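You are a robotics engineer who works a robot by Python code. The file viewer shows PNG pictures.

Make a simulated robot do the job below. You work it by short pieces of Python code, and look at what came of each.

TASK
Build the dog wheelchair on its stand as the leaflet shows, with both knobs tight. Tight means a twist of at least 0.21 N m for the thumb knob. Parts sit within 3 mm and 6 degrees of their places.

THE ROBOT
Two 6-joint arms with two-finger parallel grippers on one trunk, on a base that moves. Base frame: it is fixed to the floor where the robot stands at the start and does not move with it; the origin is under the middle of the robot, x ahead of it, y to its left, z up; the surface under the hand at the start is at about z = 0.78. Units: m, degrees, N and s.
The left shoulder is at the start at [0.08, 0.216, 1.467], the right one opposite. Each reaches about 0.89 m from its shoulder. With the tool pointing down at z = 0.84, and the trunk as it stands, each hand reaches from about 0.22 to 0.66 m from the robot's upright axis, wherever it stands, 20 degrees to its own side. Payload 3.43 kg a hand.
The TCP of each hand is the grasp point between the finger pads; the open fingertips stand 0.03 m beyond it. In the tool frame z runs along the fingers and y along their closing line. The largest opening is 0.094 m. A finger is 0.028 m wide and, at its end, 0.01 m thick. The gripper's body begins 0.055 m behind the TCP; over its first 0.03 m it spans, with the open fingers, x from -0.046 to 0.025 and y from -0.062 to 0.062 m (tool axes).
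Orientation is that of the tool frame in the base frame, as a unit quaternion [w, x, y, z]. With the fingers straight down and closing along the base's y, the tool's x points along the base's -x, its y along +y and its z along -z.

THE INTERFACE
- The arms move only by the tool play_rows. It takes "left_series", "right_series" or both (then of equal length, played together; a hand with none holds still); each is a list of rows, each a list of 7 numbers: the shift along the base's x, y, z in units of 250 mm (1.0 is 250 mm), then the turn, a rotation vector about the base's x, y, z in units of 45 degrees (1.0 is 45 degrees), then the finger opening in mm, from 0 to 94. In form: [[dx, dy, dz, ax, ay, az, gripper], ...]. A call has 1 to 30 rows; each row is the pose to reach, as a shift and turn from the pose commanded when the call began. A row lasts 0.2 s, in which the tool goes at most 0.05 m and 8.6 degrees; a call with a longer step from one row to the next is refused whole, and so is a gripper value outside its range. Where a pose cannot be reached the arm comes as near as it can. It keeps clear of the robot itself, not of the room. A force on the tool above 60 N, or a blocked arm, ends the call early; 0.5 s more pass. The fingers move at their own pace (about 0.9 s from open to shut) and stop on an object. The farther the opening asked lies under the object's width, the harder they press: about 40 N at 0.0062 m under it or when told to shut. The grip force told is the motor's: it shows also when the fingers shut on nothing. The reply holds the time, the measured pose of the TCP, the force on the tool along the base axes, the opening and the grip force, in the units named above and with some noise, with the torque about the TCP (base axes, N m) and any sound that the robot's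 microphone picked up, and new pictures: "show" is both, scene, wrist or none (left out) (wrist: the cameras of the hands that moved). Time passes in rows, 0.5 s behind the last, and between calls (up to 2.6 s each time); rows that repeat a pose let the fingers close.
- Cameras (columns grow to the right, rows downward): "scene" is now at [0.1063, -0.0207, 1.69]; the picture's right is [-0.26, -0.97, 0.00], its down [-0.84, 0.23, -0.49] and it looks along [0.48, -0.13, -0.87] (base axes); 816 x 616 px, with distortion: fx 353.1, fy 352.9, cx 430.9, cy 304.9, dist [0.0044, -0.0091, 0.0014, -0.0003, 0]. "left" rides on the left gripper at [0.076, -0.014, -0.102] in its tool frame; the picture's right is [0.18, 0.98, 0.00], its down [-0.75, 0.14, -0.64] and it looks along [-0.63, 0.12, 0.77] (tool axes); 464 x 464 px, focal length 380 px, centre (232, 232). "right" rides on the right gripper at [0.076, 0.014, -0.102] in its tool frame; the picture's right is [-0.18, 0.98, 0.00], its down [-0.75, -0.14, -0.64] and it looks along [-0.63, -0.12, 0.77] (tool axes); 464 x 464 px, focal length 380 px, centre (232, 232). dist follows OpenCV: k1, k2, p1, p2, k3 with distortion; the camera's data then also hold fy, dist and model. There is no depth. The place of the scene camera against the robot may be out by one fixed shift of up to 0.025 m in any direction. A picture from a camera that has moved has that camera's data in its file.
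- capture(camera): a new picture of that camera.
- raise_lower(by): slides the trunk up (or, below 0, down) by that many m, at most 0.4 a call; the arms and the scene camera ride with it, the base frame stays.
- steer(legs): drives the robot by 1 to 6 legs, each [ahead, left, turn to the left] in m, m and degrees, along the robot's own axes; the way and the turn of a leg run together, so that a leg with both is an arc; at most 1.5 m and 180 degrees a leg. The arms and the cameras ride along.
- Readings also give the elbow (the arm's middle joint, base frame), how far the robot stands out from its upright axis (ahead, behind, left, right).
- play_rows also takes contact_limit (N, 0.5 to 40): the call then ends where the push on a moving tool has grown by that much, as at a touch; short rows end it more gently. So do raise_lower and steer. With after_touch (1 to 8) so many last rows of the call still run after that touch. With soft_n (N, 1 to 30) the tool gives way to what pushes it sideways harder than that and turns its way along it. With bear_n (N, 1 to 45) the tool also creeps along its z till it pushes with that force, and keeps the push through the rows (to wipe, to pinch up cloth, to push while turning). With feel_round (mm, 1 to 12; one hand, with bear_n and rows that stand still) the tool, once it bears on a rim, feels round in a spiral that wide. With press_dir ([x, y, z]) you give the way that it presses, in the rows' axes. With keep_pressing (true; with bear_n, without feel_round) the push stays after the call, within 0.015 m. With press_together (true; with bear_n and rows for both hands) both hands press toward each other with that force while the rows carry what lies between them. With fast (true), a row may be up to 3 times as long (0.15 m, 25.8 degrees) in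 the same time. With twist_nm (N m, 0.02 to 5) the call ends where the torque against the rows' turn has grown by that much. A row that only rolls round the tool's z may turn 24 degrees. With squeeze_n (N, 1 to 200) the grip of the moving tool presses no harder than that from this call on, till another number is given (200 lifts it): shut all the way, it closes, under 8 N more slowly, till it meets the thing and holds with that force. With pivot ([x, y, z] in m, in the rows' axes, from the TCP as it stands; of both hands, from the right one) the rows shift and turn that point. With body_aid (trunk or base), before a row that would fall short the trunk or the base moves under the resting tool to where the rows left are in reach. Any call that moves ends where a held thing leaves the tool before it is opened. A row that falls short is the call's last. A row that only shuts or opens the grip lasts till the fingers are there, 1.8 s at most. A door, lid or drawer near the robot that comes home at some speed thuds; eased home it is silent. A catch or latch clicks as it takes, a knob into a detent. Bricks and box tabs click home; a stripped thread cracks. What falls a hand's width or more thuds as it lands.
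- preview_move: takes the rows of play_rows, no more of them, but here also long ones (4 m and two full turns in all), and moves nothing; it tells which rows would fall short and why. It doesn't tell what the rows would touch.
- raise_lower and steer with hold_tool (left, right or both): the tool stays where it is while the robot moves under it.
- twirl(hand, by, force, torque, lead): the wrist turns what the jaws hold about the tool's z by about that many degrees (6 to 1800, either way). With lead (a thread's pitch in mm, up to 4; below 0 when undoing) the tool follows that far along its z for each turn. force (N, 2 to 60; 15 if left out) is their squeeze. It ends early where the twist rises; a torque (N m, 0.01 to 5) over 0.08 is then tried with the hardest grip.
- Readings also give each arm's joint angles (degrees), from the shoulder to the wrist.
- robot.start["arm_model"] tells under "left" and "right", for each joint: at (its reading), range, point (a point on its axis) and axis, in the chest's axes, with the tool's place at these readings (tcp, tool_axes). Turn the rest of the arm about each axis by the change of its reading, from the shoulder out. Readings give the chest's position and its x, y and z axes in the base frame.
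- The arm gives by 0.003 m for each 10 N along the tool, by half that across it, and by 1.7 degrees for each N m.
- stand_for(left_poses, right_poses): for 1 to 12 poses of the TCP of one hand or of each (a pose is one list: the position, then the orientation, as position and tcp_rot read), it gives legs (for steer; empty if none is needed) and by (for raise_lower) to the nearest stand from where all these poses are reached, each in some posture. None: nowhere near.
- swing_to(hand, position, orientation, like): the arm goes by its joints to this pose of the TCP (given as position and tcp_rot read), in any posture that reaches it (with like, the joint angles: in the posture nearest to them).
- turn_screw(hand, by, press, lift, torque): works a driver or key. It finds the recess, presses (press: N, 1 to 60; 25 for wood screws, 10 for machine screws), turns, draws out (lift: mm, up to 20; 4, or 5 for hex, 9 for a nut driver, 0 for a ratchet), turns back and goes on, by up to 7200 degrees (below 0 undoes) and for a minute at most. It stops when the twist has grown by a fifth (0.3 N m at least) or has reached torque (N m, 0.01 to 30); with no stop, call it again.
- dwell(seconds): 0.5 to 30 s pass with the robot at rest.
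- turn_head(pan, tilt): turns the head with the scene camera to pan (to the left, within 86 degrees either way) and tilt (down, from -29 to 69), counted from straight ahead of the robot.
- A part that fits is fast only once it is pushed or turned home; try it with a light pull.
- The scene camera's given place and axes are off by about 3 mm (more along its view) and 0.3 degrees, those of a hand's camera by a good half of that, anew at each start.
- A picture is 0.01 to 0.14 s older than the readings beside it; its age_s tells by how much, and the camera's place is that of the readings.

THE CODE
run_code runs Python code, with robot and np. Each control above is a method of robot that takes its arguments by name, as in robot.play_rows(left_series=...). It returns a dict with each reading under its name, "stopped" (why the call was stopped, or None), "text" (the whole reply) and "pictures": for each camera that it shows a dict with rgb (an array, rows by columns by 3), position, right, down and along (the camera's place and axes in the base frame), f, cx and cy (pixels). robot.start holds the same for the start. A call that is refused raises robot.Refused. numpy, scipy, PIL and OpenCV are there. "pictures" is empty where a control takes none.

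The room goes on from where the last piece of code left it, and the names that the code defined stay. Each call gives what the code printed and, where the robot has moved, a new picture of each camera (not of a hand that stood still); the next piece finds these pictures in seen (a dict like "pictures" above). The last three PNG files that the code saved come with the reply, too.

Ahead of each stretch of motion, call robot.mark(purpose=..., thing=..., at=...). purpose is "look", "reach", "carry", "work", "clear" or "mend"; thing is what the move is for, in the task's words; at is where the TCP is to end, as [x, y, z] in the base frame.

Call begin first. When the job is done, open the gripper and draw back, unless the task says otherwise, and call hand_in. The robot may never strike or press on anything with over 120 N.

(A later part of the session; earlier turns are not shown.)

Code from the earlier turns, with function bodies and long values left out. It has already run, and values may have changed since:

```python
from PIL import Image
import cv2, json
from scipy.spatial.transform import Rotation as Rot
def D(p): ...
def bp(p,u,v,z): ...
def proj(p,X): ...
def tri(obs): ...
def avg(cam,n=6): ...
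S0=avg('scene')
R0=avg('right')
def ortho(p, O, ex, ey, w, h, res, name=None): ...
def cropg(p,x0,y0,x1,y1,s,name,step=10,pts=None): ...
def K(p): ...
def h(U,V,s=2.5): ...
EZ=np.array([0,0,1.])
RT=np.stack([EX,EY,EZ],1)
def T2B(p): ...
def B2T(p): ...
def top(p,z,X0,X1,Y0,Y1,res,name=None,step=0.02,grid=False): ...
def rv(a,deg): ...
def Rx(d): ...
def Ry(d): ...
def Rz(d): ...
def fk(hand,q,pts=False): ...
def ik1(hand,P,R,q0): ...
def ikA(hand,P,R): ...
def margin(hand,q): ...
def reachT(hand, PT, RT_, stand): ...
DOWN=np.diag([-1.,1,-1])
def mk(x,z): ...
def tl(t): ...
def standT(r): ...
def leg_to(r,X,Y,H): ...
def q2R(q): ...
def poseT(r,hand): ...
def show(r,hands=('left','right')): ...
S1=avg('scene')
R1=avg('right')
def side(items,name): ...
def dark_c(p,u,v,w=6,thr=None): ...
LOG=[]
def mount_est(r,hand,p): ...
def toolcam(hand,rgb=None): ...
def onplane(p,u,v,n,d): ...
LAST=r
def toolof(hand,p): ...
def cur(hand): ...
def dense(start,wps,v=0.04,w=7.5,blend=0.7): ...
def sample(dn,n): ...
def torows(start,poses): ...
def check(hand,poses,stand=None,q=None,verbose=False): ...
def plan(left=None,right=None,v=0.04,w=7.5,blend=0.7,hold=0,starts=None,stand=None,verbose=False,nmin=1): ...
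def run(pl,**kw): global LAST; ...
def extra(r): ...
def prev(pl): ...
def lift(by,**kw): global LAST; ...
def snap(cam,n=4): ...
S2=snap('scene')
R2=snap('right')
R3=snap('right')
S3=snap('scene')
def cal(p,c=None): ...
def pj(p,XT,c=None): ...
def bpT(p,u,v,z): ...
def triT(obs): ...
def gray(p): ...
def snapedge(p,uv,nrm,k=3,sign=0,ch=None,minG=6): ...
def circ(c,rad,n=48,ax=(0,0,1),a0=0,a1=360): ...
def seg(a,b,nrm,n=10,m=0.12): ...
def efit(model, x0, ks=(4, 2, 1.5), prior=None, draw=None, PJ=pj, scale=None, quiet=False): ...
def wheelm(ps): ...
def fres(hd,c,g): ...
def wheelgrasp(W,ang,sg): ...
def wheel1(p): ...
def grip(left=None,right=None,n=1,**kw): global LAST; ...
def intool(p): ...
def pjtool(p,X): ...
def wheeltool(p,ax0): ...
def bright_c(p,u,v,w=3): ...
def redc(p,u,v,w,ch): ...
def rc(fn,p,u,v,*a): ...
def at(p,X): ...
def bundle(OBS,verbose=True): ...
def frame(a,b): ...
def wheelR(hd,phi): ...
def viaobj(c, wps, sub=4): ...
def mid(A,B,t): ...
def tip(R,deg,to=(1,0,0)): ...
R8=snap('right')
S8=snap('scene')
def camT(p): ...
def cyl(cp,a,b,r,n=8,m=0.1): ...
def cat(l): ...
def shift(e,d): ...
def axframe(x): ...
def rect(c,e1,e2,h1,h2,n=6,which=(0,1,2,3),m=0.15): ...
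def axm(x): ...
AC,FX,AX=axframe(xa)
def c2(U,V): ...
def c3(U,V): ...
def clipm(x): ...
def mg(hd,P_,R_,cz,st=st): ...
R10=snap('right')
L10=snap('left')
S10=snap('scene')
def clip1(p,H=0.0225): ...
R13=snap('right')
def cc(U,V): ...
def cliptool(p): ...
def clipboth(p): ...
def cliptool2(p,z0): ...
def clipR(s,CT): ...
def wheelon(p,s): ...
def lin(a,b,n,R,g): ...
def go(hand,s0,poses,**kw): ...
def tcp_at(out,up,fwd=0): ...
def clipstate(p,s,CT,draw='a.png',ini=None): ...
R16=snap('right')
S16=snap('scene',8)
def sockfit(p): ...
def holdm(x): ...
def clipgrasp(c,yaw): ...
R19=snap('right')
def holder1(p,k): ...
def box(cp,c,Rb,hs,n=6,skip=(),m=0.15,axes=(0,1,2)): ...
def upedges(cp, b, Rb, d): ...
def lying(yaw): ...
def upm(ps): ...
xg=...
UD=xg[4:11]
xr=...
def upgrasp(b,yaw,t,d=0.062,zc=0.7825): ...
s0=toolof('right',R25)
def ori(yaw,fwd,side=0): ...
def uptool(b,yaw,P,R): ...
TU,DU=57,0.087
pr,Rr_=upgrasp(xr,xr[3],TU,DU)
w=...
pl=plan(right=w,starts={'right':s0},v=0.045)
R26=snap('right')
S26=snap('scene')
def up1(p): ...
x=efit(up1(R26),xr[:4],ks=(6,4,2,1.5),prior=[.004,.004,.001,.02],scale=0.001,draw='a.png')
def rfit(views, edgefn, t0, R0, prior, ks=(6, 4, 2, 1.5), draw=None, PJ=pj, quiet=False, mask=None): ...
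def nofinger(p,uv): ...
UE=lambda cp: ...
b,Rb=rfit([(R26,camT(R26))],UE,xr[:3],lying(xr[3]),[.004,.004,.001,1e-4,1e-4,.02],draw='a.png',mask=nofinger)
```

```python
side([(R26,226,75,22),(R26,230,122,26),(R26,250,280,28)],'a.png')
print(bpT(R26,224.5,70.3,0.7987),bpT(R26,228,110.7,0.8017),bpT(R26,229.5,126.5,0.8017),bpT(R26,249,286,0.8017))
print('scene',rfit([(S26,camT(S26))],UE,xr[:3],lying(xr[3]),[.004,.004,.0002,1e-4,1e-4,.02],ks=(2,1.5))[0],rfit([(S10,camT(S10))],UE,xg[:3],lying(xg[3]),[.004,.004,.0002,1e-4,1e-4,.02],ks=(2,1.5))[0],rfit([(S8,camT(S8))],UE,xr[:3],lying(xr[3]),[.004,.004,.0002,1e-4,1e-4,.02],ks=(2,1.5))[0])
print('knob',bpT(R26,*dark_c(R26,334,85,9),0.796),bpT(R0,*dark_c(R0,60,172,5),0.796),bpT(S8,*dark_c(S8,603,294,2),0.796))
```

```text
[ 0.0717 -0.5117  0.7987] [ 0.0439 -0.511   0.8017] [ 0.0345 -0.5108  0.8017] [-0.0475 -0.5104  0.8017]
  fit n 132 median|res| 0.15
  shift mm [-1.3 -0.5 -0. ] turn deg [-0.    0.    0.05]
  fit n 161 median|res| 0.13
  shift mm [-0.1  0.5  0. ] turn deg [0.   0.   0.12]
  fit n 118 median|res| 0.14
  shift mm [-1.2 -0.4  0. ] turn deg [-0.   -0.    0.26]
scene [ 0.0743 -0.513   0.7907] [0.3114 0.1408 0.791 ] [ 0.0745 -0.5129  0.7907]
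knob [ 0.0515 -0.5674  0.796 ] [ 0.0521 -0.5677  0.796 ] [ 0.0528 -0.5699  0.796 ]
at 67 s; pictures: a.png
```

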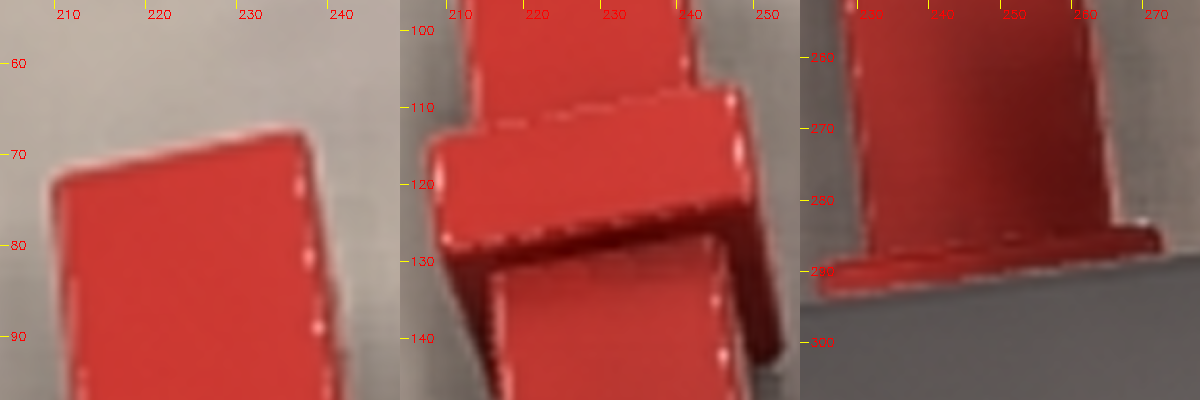

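```python
s0=toolof('right',R26); pr2,Rr_=upgrasp([0.0725,-0.5113],np.radians(179.4),TU,DU,zc=0.7828)
pl=plan(right=[(pr2+[0,0,0.018],Rr_,30),(pr2,Rr_,30)],starts={'right':s0},v=0.012)
r=run(pl,contact_limit=5)
R27=snap('right')
if not r['stopped']:
    r=grip(right=0)
R28=snap('right')
def camtool(hd): return np.array(cal(dict(toolcam(hd),cam=hd))['position'])
def inhand(p,edgefn,t0,R0,prior,draw=None,ks=(5,3,2,1.5)):
    q=intool(p); return rfit([(q,camtool(p['cam']))],edgefn,t0,R0,prior,ks=ks,draw=draw,PJ=pjtool,mask=nofinger)
P_,R_=toolof('right',R28); bt,Rbt=uptool([0.0725,-0.5113,0.7907],np.radians(179.4),pr2,Rr_); print(bt,Rbt)
bt2,Rbt2=inhand(R28,UE,bt,Rbt,[.002,.001,.002,.01,.003,.01],draw='a.png'); print(bt2,Rbt2)
```

```text
check right rows 5 min margin 39.0 max step 2.8 elbow z 1.06 unreach [] end q [ 68.  -1.   0.  72.  62. -61.  86.]
t 69.2 stopped None stand [-0.4094  0.003   0.6     1.4214]
  right [-0.0325 -0.509   0.8126] z [ 0.841 -0.004 -0.541] x [ 0.541 -0.004  0.841] F [1.  0.6 0.8] M [ 0.01 -0.01  0.04] w 0.0308 0.0 q [68.0, -1.4, 0.0, 73.1, 62.0, -61.4, 85.9]
right joints allow a turn about the tool's z of: [80.0, -250.0]
t 69.9 stopped None stand [-0.4094  0.003   0.6     1.4214]
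  right [-0.0321 -0.5091  0.8125] z [ 0.842 -0.003 -0.54 ] x [ 0.54  -0.003  0.842] F [-0.6 -0.2  1.1] M [-0.03 -0.   -0.02] w 0.0154 40.2 q [68.0, -1.3, 0.0, 73.0, 62.1, -61.3, 85.8]
right joints allow a turn about the tool's z of: [80.0, -250.0]
[ 0.04   -0.      0.0987] [[ 0.      0.8387 -0.5446]
 [ 1.     -0.      0.    ]
 [-0.     -0.5446 -0.8387]]
  fit n 61 median|res| 0.18
  shift mm [-0.9 -0.   1.6] turn deg [ 0.44 -2.68  0.4 ]
[ 0.0391 -0.      0.1002] [[-0.0072  0.8632 -0.5049]
 [ 0.9999  0.01    0.0028]
 [ 0.0075 -0.5048 -0.8632]]
at 70 s; pictures: scene, right, a.png
```

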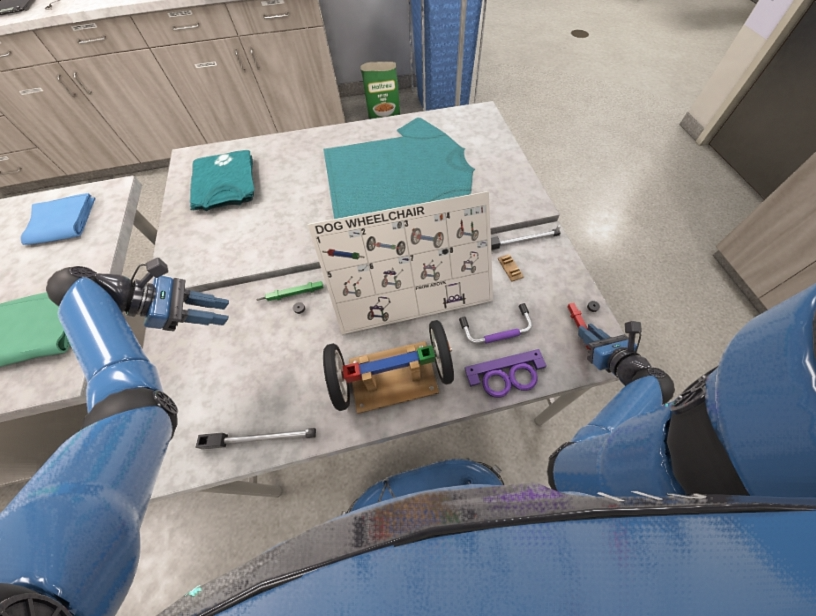

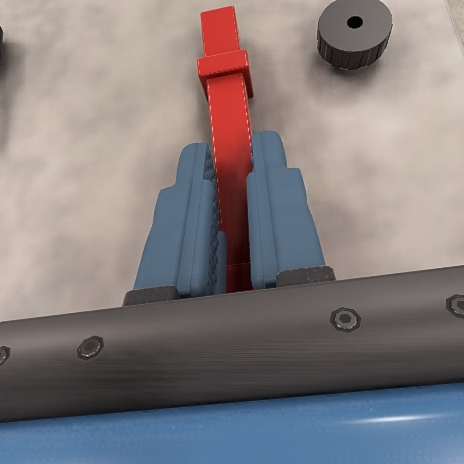

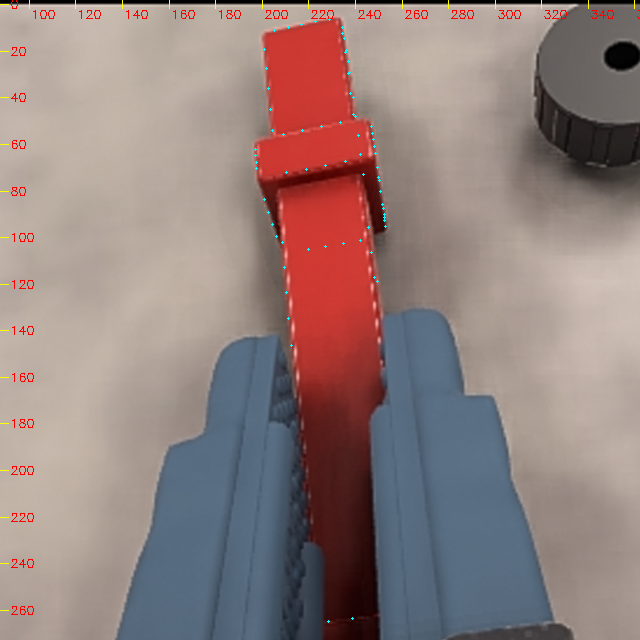

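```python
Pm=(poseT(LOG[-1],'right')[0]+poseT(LOG[-2],'right')[0]+toolof('right',R27)[0]+toolof('right',R28)[0])/4; print(Pm)
bt,Rbt=uptool([0.0725,-0.5113,0.7908],np.radians(179.4),np.array([pr2[0],pr2[1],Pm[2]]),poseT(LAST,'right')[1]); Rbt=Ry(np.degrees(np.arctan2(Rbt[0,2],Rbt[2,2])))@np.array([[0,-1,0],[1,0,0],[0,0,1.]]) ; print(bt,Rbt)
bt,Rbt=inhand(R28,UE,bt,Rbt,[.001,.001,.001,.002,1e-4,.002],draw='a.png'); print(bt,Rbt)
def upR(Rbt,fwd): return frame(EZ,np.cross(EZ,fwd))@frame(Rbt[:,2],[0,1,0]).T
xs=sockfit(S26); AC=np.array([xs[0],xs[1],0.8648]); AX=np.array([xs[2],1,0])/np.hypot(xs[2],1); FX=np.cross(AX,EZ); ZS=0.8823
SR=AC+AX*0.0852; SR[2]=ZS
s0=cur('right'); R1_=upR(Rbt,FX); c0=s0[0]+s0[1]@bt
w=viaobj(bt,[(c0,s0[1],0),(c0+[0,0,0.04],s0[1],0,0.025),([0.10,-0.36,0.88],ori(-135,45,0),0),([0.11,-0.13,0.945],ori(-75,32,0),0),([0.04,0.05,0.93],ori(-18,30,0),0),(SR+[0,0,0.03],R1_,0,0.03),(SR+[0,0,0.012],R1_,0,0.02)])
pl=plan(right=w,starts={'right':s0},v=0.045,w=8.0,verbose=True); prev(pl)
print(np.array([np.r_[p+R@bt,p+R@(bt+Rbt[:,2]*0.182)] for p,R,g in pl['right'][1]]))
```

```text
[-0.0331 -0.5091  0.8123]
[0.0383 0.0007 0.0996] [[ 0.      0.8419 -0.5396]
 [ 1.      0.      0.    ]
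 [ 0.     -0.5396 -0.8419]]
  fit n 65 median|res| 0.27
  shift mm [ 0.7 -0.8  3.2] turn deg [ 0.01 -0.    0.  ]
[ 0.039  -0.0001  0.1028] [[-0.      0.8419 -0.5396]
 [ 1.      0.0001  0.0002]
 [ 0.0002 -0.5396 -0.8419]]
    0 [-0.0335 -0.509   0.8202] [ 68.  -2.   0.  75.  61. -62.  87.] elbow [-0.32 -0.24  1.06]
    1 [-0.0328 -0.5065  0.8414] [ 68.  -3.   0.  81.  59. -64.  91.] elbow [-0.32 -0.23  1.06]
    2 [-0.0295 -0.4956  0.8594] [ 66.  -5.   0.  87.  56. -65.  92.] elbow [-0.33 -0.21  1.06]
    3 [-0.0239 -0.4775  0.8733] [ 63.  -8.   0.  93.  52. -66.  90.] elbow [-0.33 -0.2   1.06]
    4 [-0.0173 -0.4575  0.8869] [ 60. -10.   0.  99.  48. -66.  89.] elbow [-0.34 -0.19  1.06]
    5 [-0.0101 -0.4368  0.9009] [ 55. -12.   0. 104.  44. -66.  88.] elbow [-0.35 -0.18  1.06]
    6 [-0.0023 -0.4152  0.9152] [ 50. -14.   0. 109.  39. -66.  88.] elbow [-0.36 -0.17  1.06]
    7 [ 0.0055 -0.3925  0.9295] [ 45. -15.   0. 114.  33. -67.  88.] elbow [-0.37 -0.17  1.06]
    8 [ 0.0125 -0.3681  0.9435] [ 39. -16.   0. 118.  29. -68.  87.] elbow [-0.38 -0.17  1.06]
    9 [ 0.0191 -0.3424  0.9571] [ 33. -17.   0. 121.  24. -70.  87.] elbow [-0.38 -0.17  1.06]
    10 [ 0.0261 -0.3156  0.9708] [ 27. -16.   0. 124.  19. -72.  87.] elbow [-0.39 -0.18  1.06]
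    11 [ 0.0334 -0.2877  0.9845] [ 20. -16.   0. 127.  14. -75.  87.] elbow [-0.39 -0.19  1.06]
    12 [ 0.041  -0.2587  0.9983] [ 13. -14.   0. 129.   9. -79.  86.] elbow [-0.38 -0.2   1.06]
    13 [ 0.0489 -0.2286  1.0118] [  5. -12.   0. 130.   4. -84.  86.] elbow [-0.36 -0.21  1.06]
    14 [ 0.0563 -0.1975  1.0248] [ -2.  -9.   0. 131.  -1. -89.  84.] elbow [-0.35 -0.21  1.06]
    15 [ 0.0606 -0.1672  1.0345] [ -8.  -6.   0. 131.  -4. -93.  82.] elbow [-0.33 -0.21  1.06]
    16 [ 0.0585 -0.139   1.038 ] [-14.  -5.   0. 130.  -7. -95.  78.] elbow [-0.32 -0.21  1.06]
    17 [ 0.0535 -0.1114  1.0388] [-19.  -4.   0. 130. -10. -96.  75.] elbow [-0.32 -0.21  1.06]
    18 [ 0.048  -0.0833  1.0391] [-25.  -3.   0. 129. -13. -97.  71.] elbow [-0.31 -0.2   1.06]
    19 [ 0.042  -0.0545  1.0392] [-30.  -1.   0. 127. -15. -98.  67.] elbow [-0.3  -0.2   1.06]
    20 [ 0.0356 -0.0251  1.039 ] [ -35.    0.    0.  125.  -17. -100.   63.] elbow [-0.3  -0.19  1.06]
    21 [0.0286 0.0046 1.0383] [ -40.    2.    0.  123.  -19. -101.   59.] elbow [-0.29 -0.18  1.06]
    22 [0.019  0.0329 1.0361] [ -45.    4.    0.  121.  -21. -101.   55.] elbow [-0.28 -0.17  1.06]
    23 [0.0044 0.0571 1.0303] [ -49.    5.    0.  119.  -24. -101.   52.] elbow [-0.29 -0.16  1.06]
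    24 [-0.0111  0.0761  1.021 ] [ -54.    4.    0.  117.  -26. -100.   49.] elbow [-0.29 -0.16  1.06]
    25 [-0.0188  0.0851  1.0077] [-56.   4.   0. 115. -27. -98.  49.] elbow [-0.29 -0.16  1.06]
    26 [-0.0202  0.0867  1.0019] [-56.   3.   0. 114. -27. -97.  49.] elbow [-0.3  -0.16  1.06]
 check right rows 27 min margin 13.6 max step 7.4 elbow z 1.06 unreach [] end q [-56.   3.   0. 114. -27. -97.  49.]
right hand would fall short: row 7, 8, 9, 10, 11, 12, 13, 14, 15, 16, 17, 18, 19, 20, 21, 22, 23, 24, 25, 26, 27 (row 7: the arm would meet the robot's body; short by 0.01 m and 3.0 degrees; another posture of the arm reaches the last pose; with body_aid the robot looks for a place from which the rows are in reach)
[[ 0.074  -0.5096  0.7973 -0.108  -0.5085  0.7977]
 [ 0.0747 -0.5063  0.8181 -0.1073 -0.5071  0.8193]
 [ 0.0774 -0.4916  0.8338 -0.1043 -0.5011  0.8389]
 [ 0.0815 -0.4677  0.8435 -0.0986 -0.4907  0.8561]
 [ 0.0859 -0.4422  0.8522 -0.091  -0.4787  0.8741]
 [ 0.0903 -0.4167  0.8608 -0.0821 -0.4652  0.8932]
 [ 0.0947 -0.3912  0.8694 -0.0718 -0.4502  0.9133]
 [ 0.0986 -0.3649  0.878  -0.0605 -0.4334  0.9337]
 [ 0.1012 -0.3365  0.8865 -0.049  -0.4146  0.9536]
 [ 0.1026 -0.3069  0.8949 -0.0368 -0.394   0.973 ]
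 [ 0.1038 -0.2769  0.9033 -0.0237 -0.3712  0.9927]
 [ 0.105  -0.2471  0.9117 -0.0096 -0.3462  1.0125]
 [ 0.1063 -0.2171  0.9201  0.0053 -0.3188  1.0323]
 [ 0.1075 -0.1873  0.9285  0.0205 -0.289   1.0519]
 [ 0.1084 -0.1575  0.9366  0.0355 -0.2569  1.0705]
 [ 0.1065 -0.1292  0.9421  0.0471 -0.2245  1.0853]
 [ 0.0993 -0.103   0.9425  0.0521 -0.1935  1.0932]
 [ 0.0897 -0.0778  0.9406  0.0536 -0.1622  1.0977]
 [ 0.0799 -0.0527  0.9385  0.0541 -0.1293  1.1015]
 [ 0.0701 -0.0277  0.9363  0.0536 -0.0949  1.1047]
 [ 0.0603 -0.0026  0.9342  0.0519 -0.0591  1.107 ]
 [ 0.0504  0.0223  0.932   0.0488 -0.0222  1.1085]
 [ 0.0391  0.0454  0.9287  0.0419  0.0138  1.1079]
 [ 0.0247  0.0641  0.9225  0.0281  0.0459  1.1036]
 [ 0.0106  0.0785  0.9133  0.0122  0.072   1.0951]
 [ 0.0037  0.0853  0.9001  0.004   0.0843  1.0821]
 [ 0.0025  0.0864  0.8943  0.0025  0.0864  1.0763]]
at 70 s; pictures: scene, a.png
```

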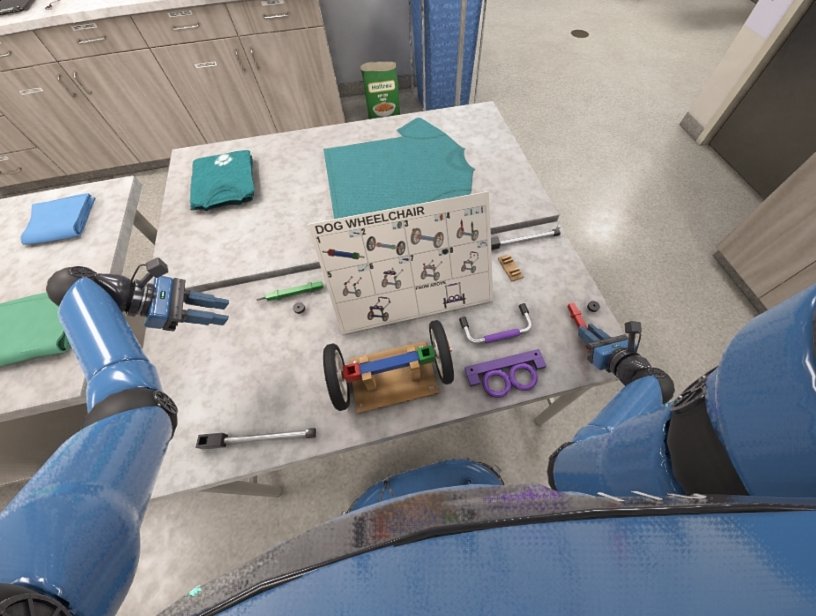

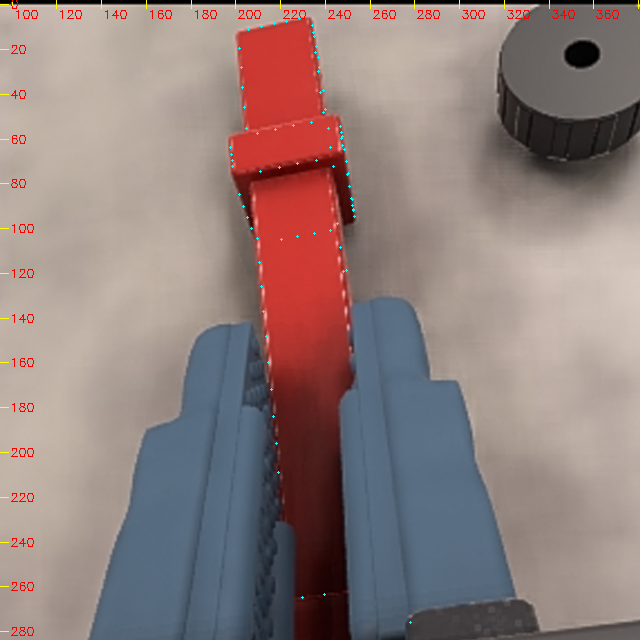

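```python
w=viaobj(bt,[(c0,s0[1],0),(c0+[0,0,0.035],s0[1],0,0.025),([0.115,-0.44,0.85],ori(-160,40,0),0),([0.125,-0.32,0.875],ori(-125,28,0),0),([0.115,-0.13,0.935],ori(-72,25,0),0),([0.04,0.05,0.93],ori(-18,29,0),0),(SR+[0,0,0.03],R1_,0,0.03),(SR+[0,0,0.012],R1_,0,0.02)])
pl=plan(right=w,starts={'right':s0},v=0.045,w=8.0)
t=robot.preview_move(right_series=torows(pl['right'][0],pl['right'][1][:30]))['text']; print(t)
print(np.array([np.r_[p+R@bt,p+R@np.array([0.014,0,0.03])] for p,R,g in pl['right'][1]])[10:20])
if t.startswith('every'):
    robot.mark(purpose='carry',thing='red upright',at=list(T2B(w[-1][0]-[0,0,0.041])))
    r=run(pl)
    R29=snap('right');S29=snap('scene',8)
    P_,R_=toolof('right',R29); U=UE(np.array([0,-1,1.]))[0]@(R_@Rbt).T+P_+R_@bt
    a=cropg(S29,310,300,390,400,8,None);b=cropg(S29,310,300,390,400,8,None,pts=pj(S29,U[::3])); Image.fromarray(np.hstack([a,b])).save('a.png')
```

```text
check right rows 28 min margin 12.4 max step 8.1 elbow z 1.06 unreach [] end q [-56.   3.   0. 114. -27. -97.  49.]
right hand would fall short: row 28 (row 28: joint 6 at its end (1 is at the shoulder); short by 0.006 m and 241.0 degrees; another posture of the arm reaches the last pose; with body_aid the robot looks for a place from which the rows are in reach)
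[[ 0.1239 -0.3001  0.8814  0.0791 -0.3221  0.94  ]
 [ 0.1226 -0.2722  0.89    0.0812 -0.2958  0.9504]
 [ 0.1211 -0.2442  0.8988  0.083  -0.2689  0.961 ]
 [ 0.1196 -0.2163  0.9076  0.085  -0.2415  0.9716]
 [ 0.1181 -0.1883  0.9164  0.087  -0.2136  0.9822]
 [ 0.1164 -0.1603  0.9251  0.0889 -0.1852  0.9925]
 [ 0.1128 -0.1329  0.9318  0.0885 -0.1567  1.0008]
 [ 0.1047 -0.1063  0.9339  0.0829 -0.1286  1.0043]
 [ 0.0942 -0.0803  0.9335  0.0744 -0.1008  1.005 ]
 [ 0.0833 -0.0543  0.9328  0.0652 -0.0727  1.0053]]
at 70 s; pictures: scene
```

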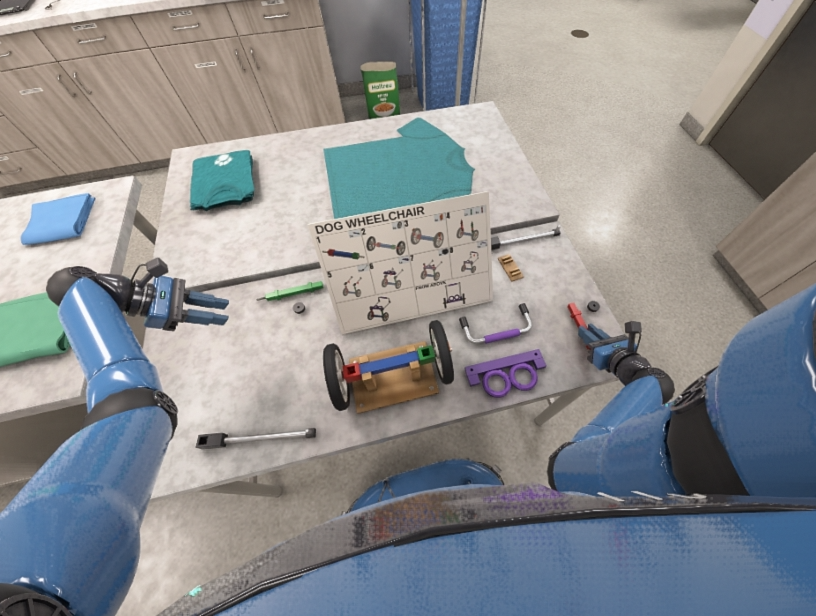

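```python
def torows(start,poses):
    rows=[]; pv=np.zeros(3)
    for p,R,g in poses:
        v=Rot.from_matrix(R@start[1].T).as_rotvec(degrees=True); n=np.linalg.norm(v)
        if n>90:
            v2=v*(1-360/n)
            if np.linalg.norm(v2-pv)<np.linalg.norm(v-pv): v=v2
        pv=v; rows.append(list(map(float,np.r_[RT@(p-start[0])/0.25,RT@v/45,np.clip(g,0,94)])))
    return rows
rows=np.array(torows(pl['right'][0],pl['right'][1])); print(np.linalg.norm(np.diff(rows[:,3:6],axis=0),axis=1).max()*45,np.linalg.norm(np.diff(rows[:,:3],axis=0),axis=1).max()*.25)
t=robot.preview_move(right_series=rows.tolist())['text']; print(t)
if t.startswith('every'):
    robot.mark(purpose='carry',thing='red upright',at=list(T2B(w[-1][0]-[0,0,0.041])))
    r=run(pl)
    R29=snap('right');S29=snap('scene',8)
    P_,R_=toolof('right',R29); U=UE(np.array([0,-1,1.]))[0]@(R_@Rbt).T+P_+R_@bt
    a=cropg(S29,310,300,390,400,8,None);b=cropg(S29,310,300,390,400,8,None,pts=pj(S29,U[::3])); Image.fromarray(np.hstack([a,b])).save('a.png')
```

```text
8.127795352118184 0.03158495414508556
every row is in reach
t 76.0 stopped None stand [-0.4094  0.003   0.6     1.4214]
  right [-0.017   0.0873  1.0009] z [ 0.537 -0.009 -0.843] x [-0.843  0.008 -0.538] F [ 0.3 -0.7 -1. ] M [ 0.01  0.01 -0.01] w 0.0152 40.1 q [-56.1, 4.0, 0.0, 113.1, -27.3, -97.3, 48.9]
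right joints allow a turn about the tool's z of: [120.0, -220.0]
at 76 s; pictures: scene, right, a.png
```

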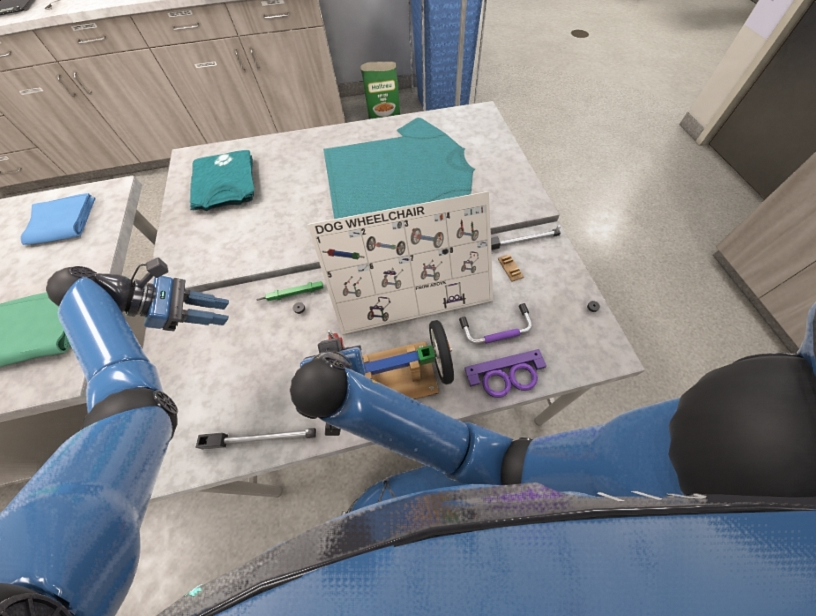

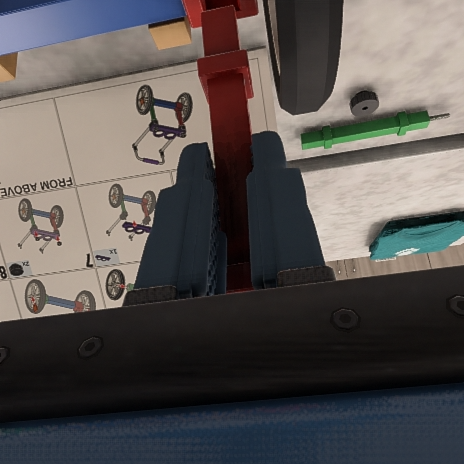

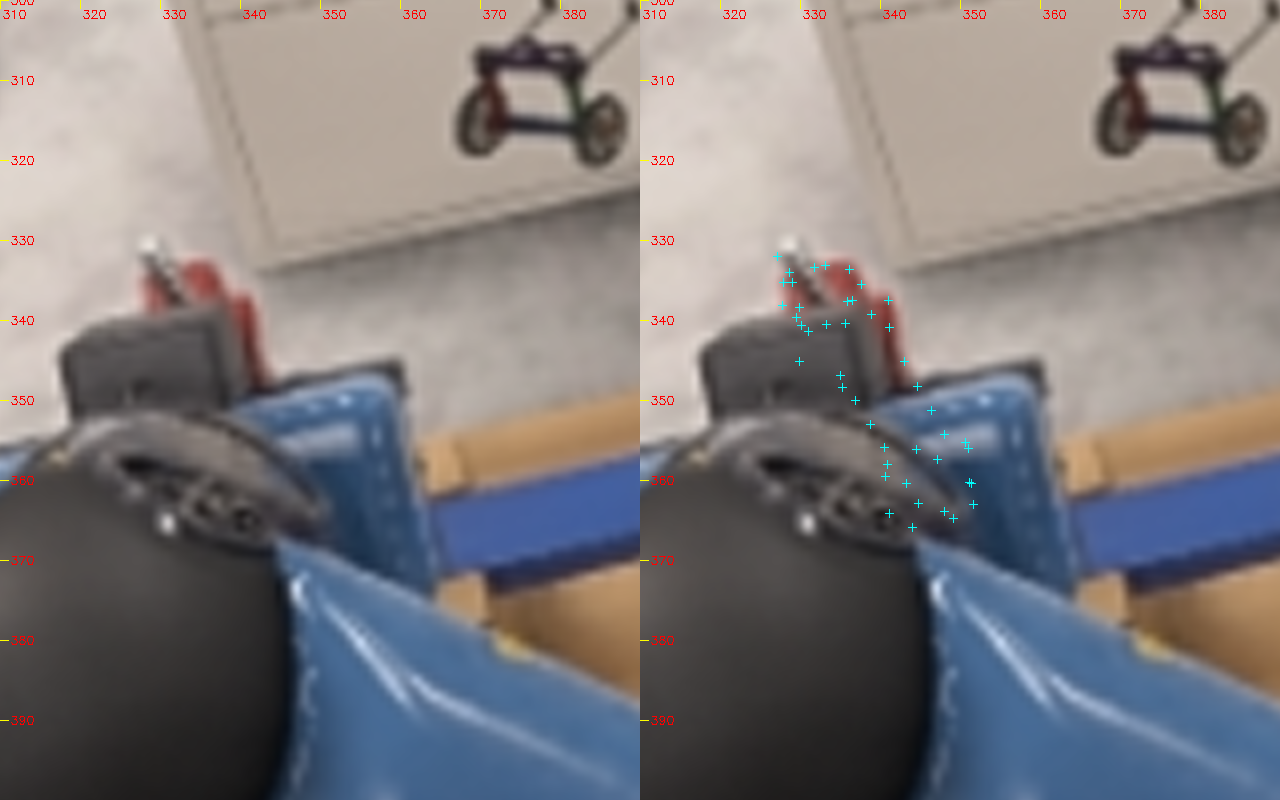

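```python
def brighten(p,gm=0.55):
    q=dict(p); q.pop('g',None); q['rgb']=(255*(p['rgb']/255.)**gm).astype(np.uint8); return q
B29=brighten(R29)
P_,R_=toolof('right',R29); print('bottom',P_+R_@bt-SR,'by reading',poseT(LAST,'right')[0]+R_@bt-SR,'axis',R_@Rbt[:,2])
def sockedges(S): return cat([rect(S,FX,AX,0.0145,0.0178,n=10),rect(S,FX,AX,0.0087,0.0086,n=6)])
U=np.vstack([sockedges(SR)[0],UE(Rbt.T@(camtool('right')-bt))[0]@(R_@Rbt).T+P_+R_@bt])
a=cropg(B29,165,0,285,110,5.5,None);b=cropg(B29,165,0,285,110,5.5,None,pts=pj(R29,U)); Image.fromarray(np.hstack([a,b])).save('a.png')
print(inhand(B29,UE,bt,Rbt,[.001,.001,.001,.002,1e-4,.002]))
```

```text
bottom [ 0.0017 -0.0007  0.0129] by reading [0.0032 0.0002 0.011 ] axis [-0.0011  0.003   1.    ]
  fit n 73 median|res| 0.15
  shift mm [ 1.3  0.2 -2.3] turn deg [ 0.03 -0.   -0.01]
(array([0.0403, 0.0001, 0.1005]), array([[ 0.0002,  0.8419, -0.5396],
       [ 1.    ,  0.0003,  0.0008],
       [ 0.0008, -0.5396, -0.8419]]))
at 76 s; pictures: a.png
```

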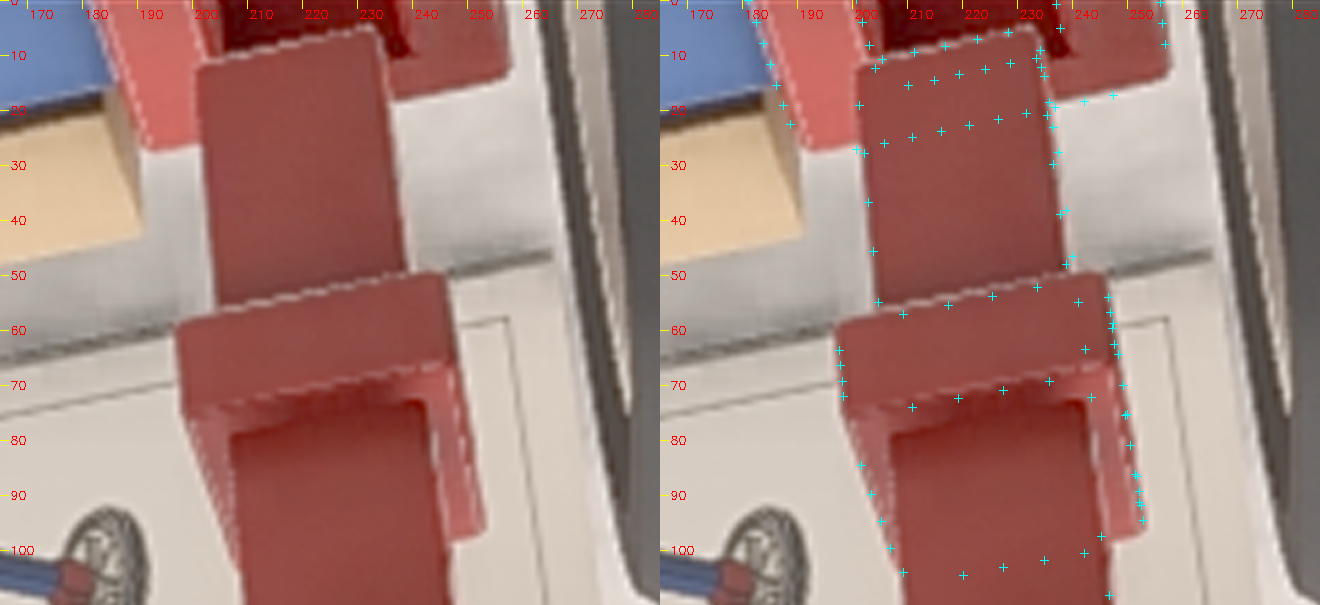

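```python
s0=(P_,R_); R1_=upR(Rbt,FX); b0=P_+R_@bt; b1=b0+[-0.0015,0.0008,-0.006]
def rot_lin(b0,b1,R0,R1,c,n,g): return [(b0+(b1-b0)*t-mid(R0,R1,t)@c,mid(R0,R1,t),g) for t in np.arange(1,n+1)/n]
poses=rot_lin(b0,b1,R_,R1_,bt,2,0)+rot_lin(b1,b1-EZ*0.010,R1_,R1_,bt,5,0)+rot_lin(b1-EZ*0.010,b1-EZ*0.031,R1_,R1_,bt,6,0)+rot_lin(b1-EZ*0.031,b1-EZ*0.039,R1_,R1_,bt,6,0)
r=go('right',s0,poses,contact_limit=10)
R30=snap('right'); P_,R_=toolof('right',R30); print('bottom',P_+R_@bt-SR,'by reading',poseT(LAST,'right')[0]+R_@bt-SR)
cropg(brighten(R30),160,0,300,130,7,'a.png')
```

```text
t 80.6 stopped stopped in row 19 (right hand): the force on the tool changed by as much as was asked; the commanded pose now lies on the row's line, as far along as the tool got stand [-0.4094  0.0031  0.7     1.4213]
  right [-0.0199  0.0882  0.9611] z [ 0.543 -0.005 -0.84 ] x [-0.84   0.006 -0.543] F [0.3 0.  1.7] M [-0.05  0.04 -0.01] w 0.0152 39.7 q [-56.5, 1.9, 0.0, 108.0, -27.2, -90.6, 52.4]
right joints allow a turn about the tool's z of: [120.0, -220.0] | heard: snap | stopped in row 19 (right hand): the force on the tool changed by as much as was asked; the commanded pose now lies on the row's line, as far along as the tool got
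bottom [ 0.0015  0.0011 -0.0281] by reading [ 0.001   0.0017 -0.0286]
at 81 s; pictures: scene, right, a.png
```

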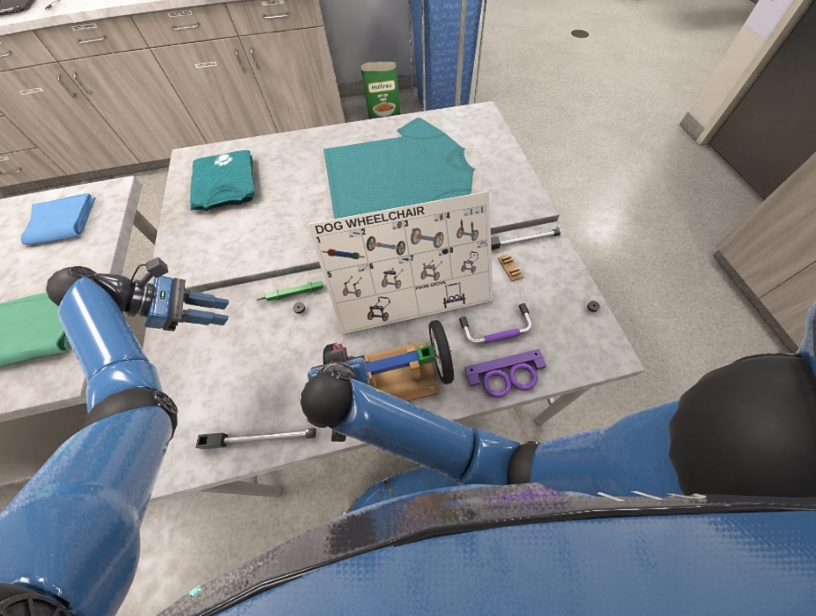

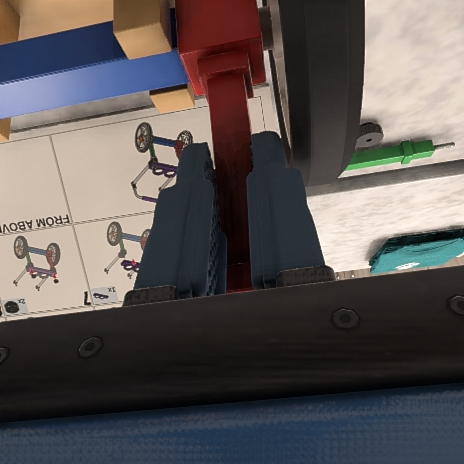

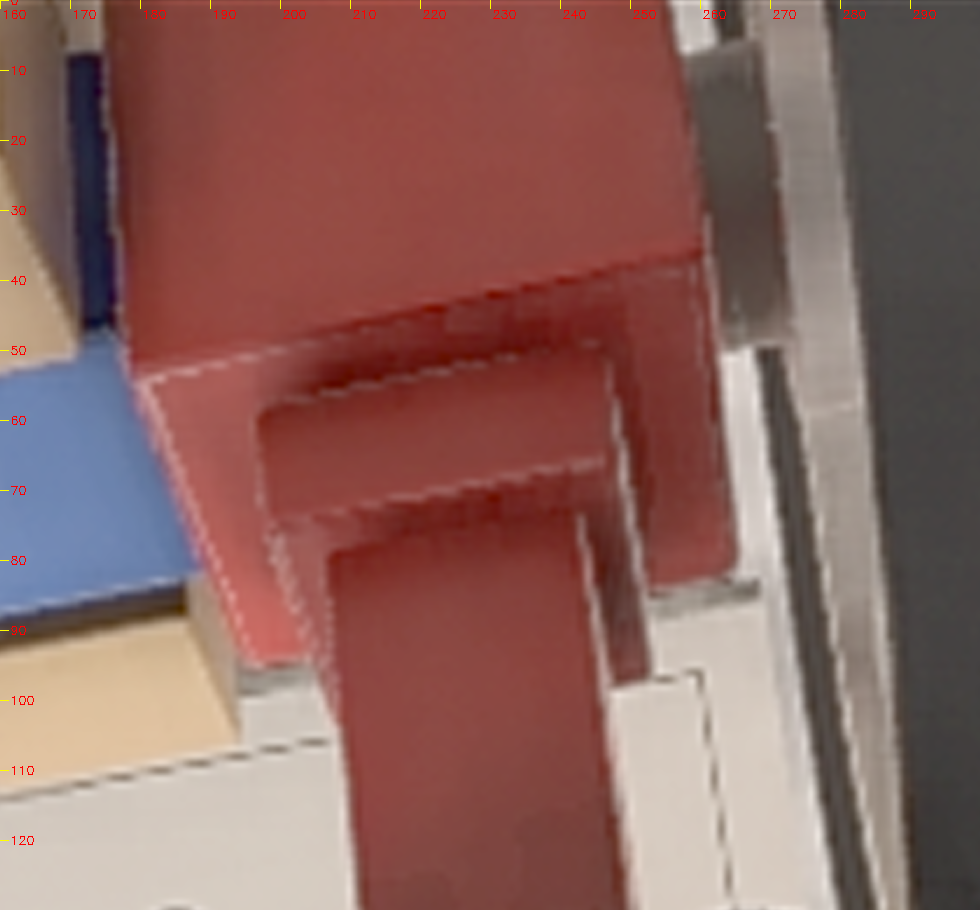

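```python
a=cropg(R2,315,120,395,185,8,None);b=cropg(R3,340,190,430,263,7.11,None)[:520]; c=cropg(R10,0,195,80,260,8,None); d=cropg(R13,0,180,80,245,8,None)
Image.fromarray(np.vstack([np.hstack([a[:518],b[:518,:639]]),np.hstack([c,d[:,:639]])[:518]])).save('a.png')
Image.fromarray(np.vstack([top(cal(S26),0.807,0.27,0.38,-0.62,-0.32,0.00025),top(cal(S0),0.807,0.27,0.38,-0.62,-0.32,0.00025),top(cal(S26),0.807,-0.13,-0.01,0.18,0.48,0.00025)])).save('b.png')
print(triT([(R2,382.8,145.8),(R3,422,222)]),triT([(R2,327.8,153.7),(R3,352.3,229.7)]),triT([(R2,376.5,133.3),(R3,411.3,200.7)]))
```

```text
(array([ 0.3106, -0.344 ,  0.8118]), [[0.2, -0.1], [-0.2, 0.1]]) (array([ 0.3116, -0.3956,  0.8091]), [[-0.0, 0.0], [0.0, -0.0]]) (array([ 0.3164, -0.3411,  0.7817]), [[0.2, -0.1], [-0.2, 0.1]])
at 81 s; pictures: a.png, b.png
```

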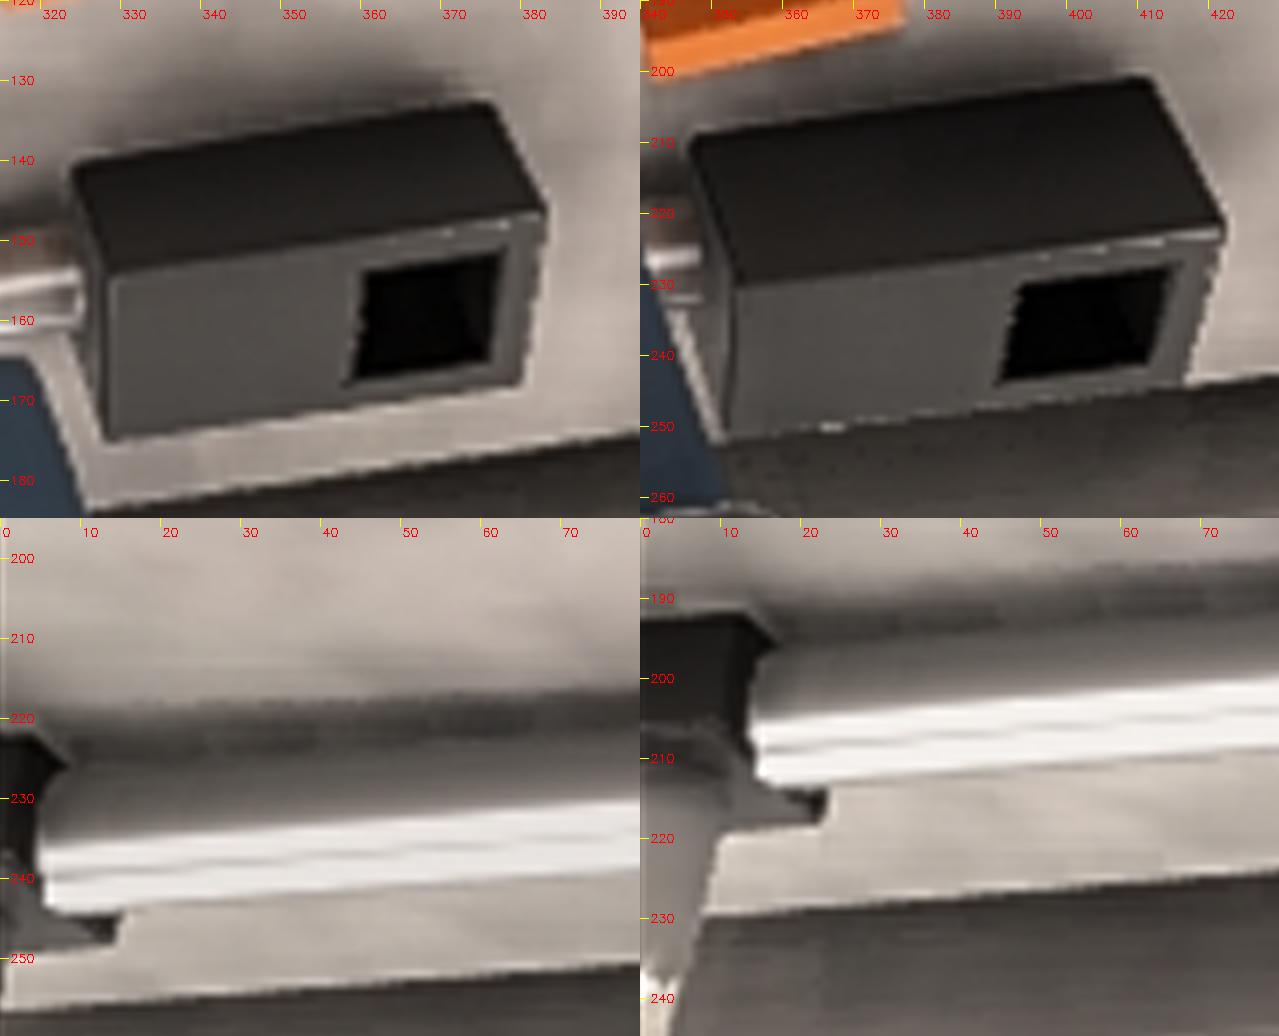

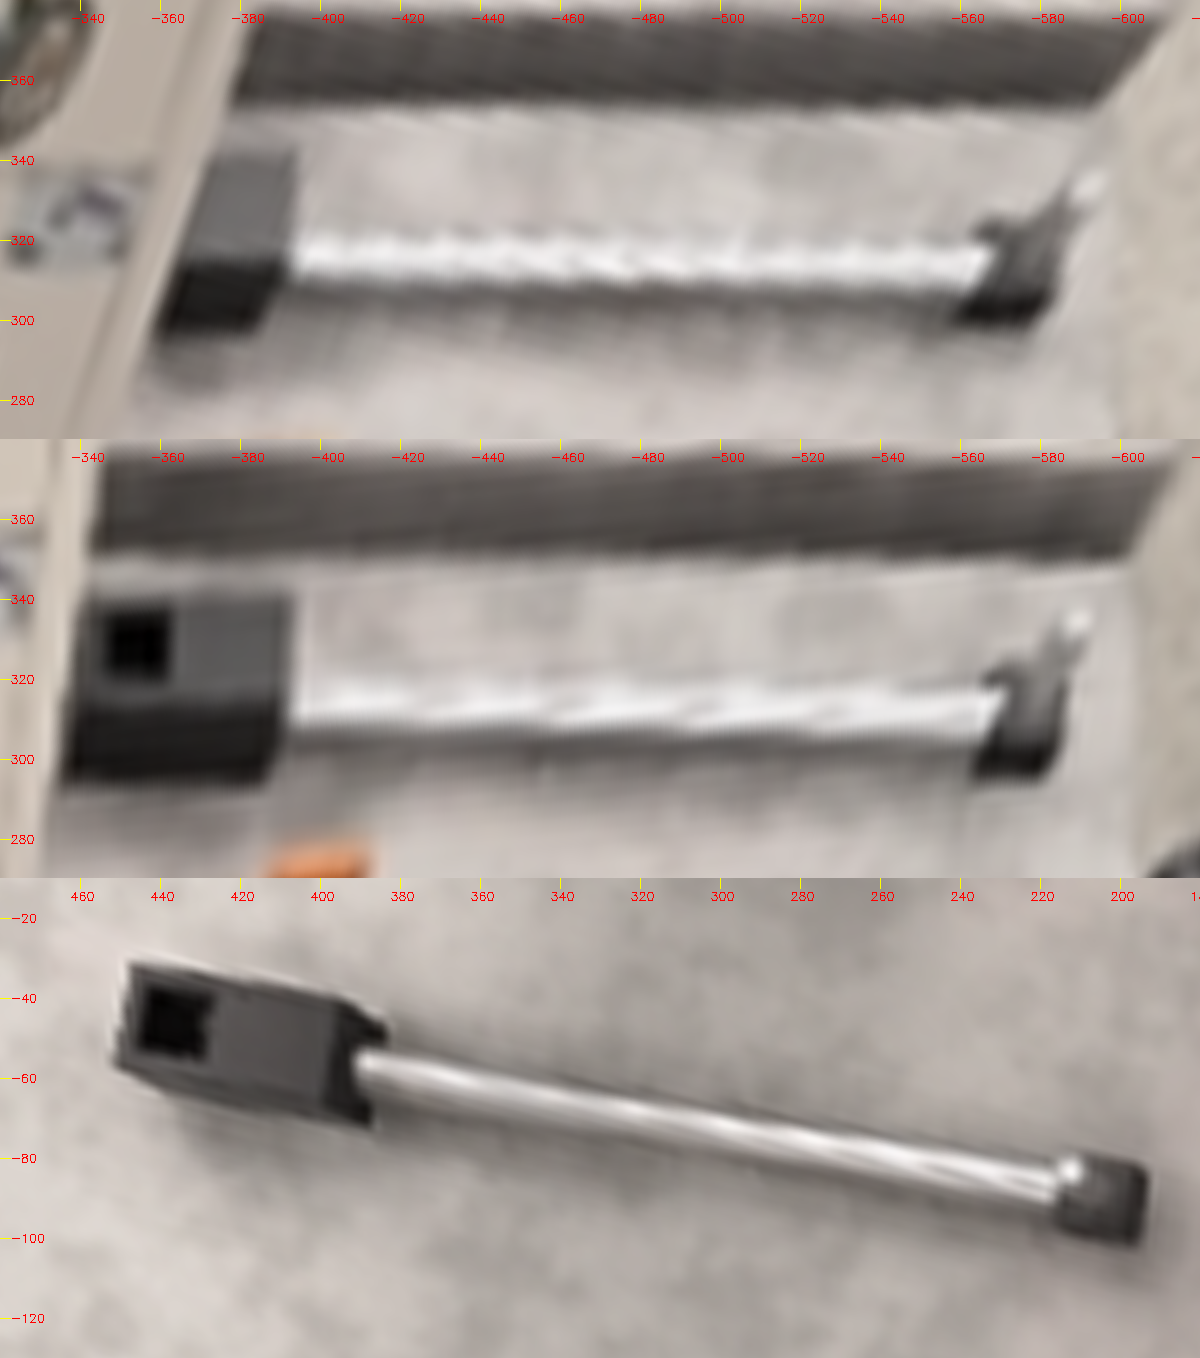

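```python
print('prop corner',triT([(R2,403.3,143.3),(R3,443.3,211.7),(R10,353,207),(R13,351,177.5),(R19,362,178)]))
print('prop front',triT([(R0,*h(749,661)),(R1,351.5,225)]))
side([(S0,521,186,8),(S1,487,207,8),(S3,493,171,8),(S0,360,176,8),(S2,320,237,8),(S3,307,203,8)],'a.png')
for z in (0.78,0.8,0.82): print(z,'band far edge',bpT(R2,400,189,z)[0],bpT(R3,400,263,z)[0],bpT(R10,380,229,z)[0],bpT(S3,520,219,z)[0],'near',bpT(R2,400,172,z)[0],bpT(R3,440,241,z)[0],bpT(R10,380,207,z)[0])
def tooloverlay(S,hand,pose,name=None,w=50):
    P_,R_=pose; c=pj(S,P_-R_[:,2]*0.09)[0]; im=cropg(S,c[0]-w,c[1]-w,c[0]+w,c[1]+w,600/(2*w),None)[:599,:599].copy(); sc=600/(2*w)
    f=lambda q:tuple(((pj(S,P_+R_@np.array(q))[0]-c+w)*sc).round().astype(int).tolist())
    for z in (-0.055,-0.085,-0.115,-0.145,-0.175,-0.205):
        cv2.line(im,f([-0.08,0,z]),f([0.1,0,z]),(255,255,0),1)
    for x in (-0.08,-0.06,-0.04,-0.02,0,0.04,0.1): cv2.line(im,f([x,0,-0.055]),f([x,0,-0.205]),(0,255,255) if x else (255,0,0),1)
    return im
ims=[tooloverlay(S26,'right',toolof('right',R26)),tooloverlay(S10,'left',toolof('left',L10)),tooloverlay(S16,'right',toolof('right',R16)),tooloverlay(S8,'right',toolof('right',R8))]
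Image.fromarray(np.vstack([np.hstack(ims[:2]),np.hstack(ims[2:])])).save('b.png')
```

```text
prop corner (array([ 0.3329, -0.3122,  0.7839]), [[1.0, -0.0], [0.8, 0.0], [-1.1, -0.4], [-1.6, 0.3], [0.9, -0.2]])
prop front (array([ 0.1374, -0.3128,  0.7892]), [[-0.6, 1.3], [0.3, -1.5]])
0.78 band far edge 0.40054379787009786 0.4036281723127537 0.3826710334040887 0.3618312233783778 near 0.37449490425617843 0.37684585871942405 0.34373766687702056
0.8 band far edge 0.38159012266019554 0.37609502528077265 0.34318254662949976 0.34520734557572424 near 0.3570778746011848 0.351590738243618 0.3093139282725984
0.82 band far edge 0.36263644745029344 0.3485618782487918 0.3036940598549112 0.32858346777307085 near 0.3396608449461914 0.326335617767812 0.2748901896681764
at 81 s; pictures: a.png, b.png
```

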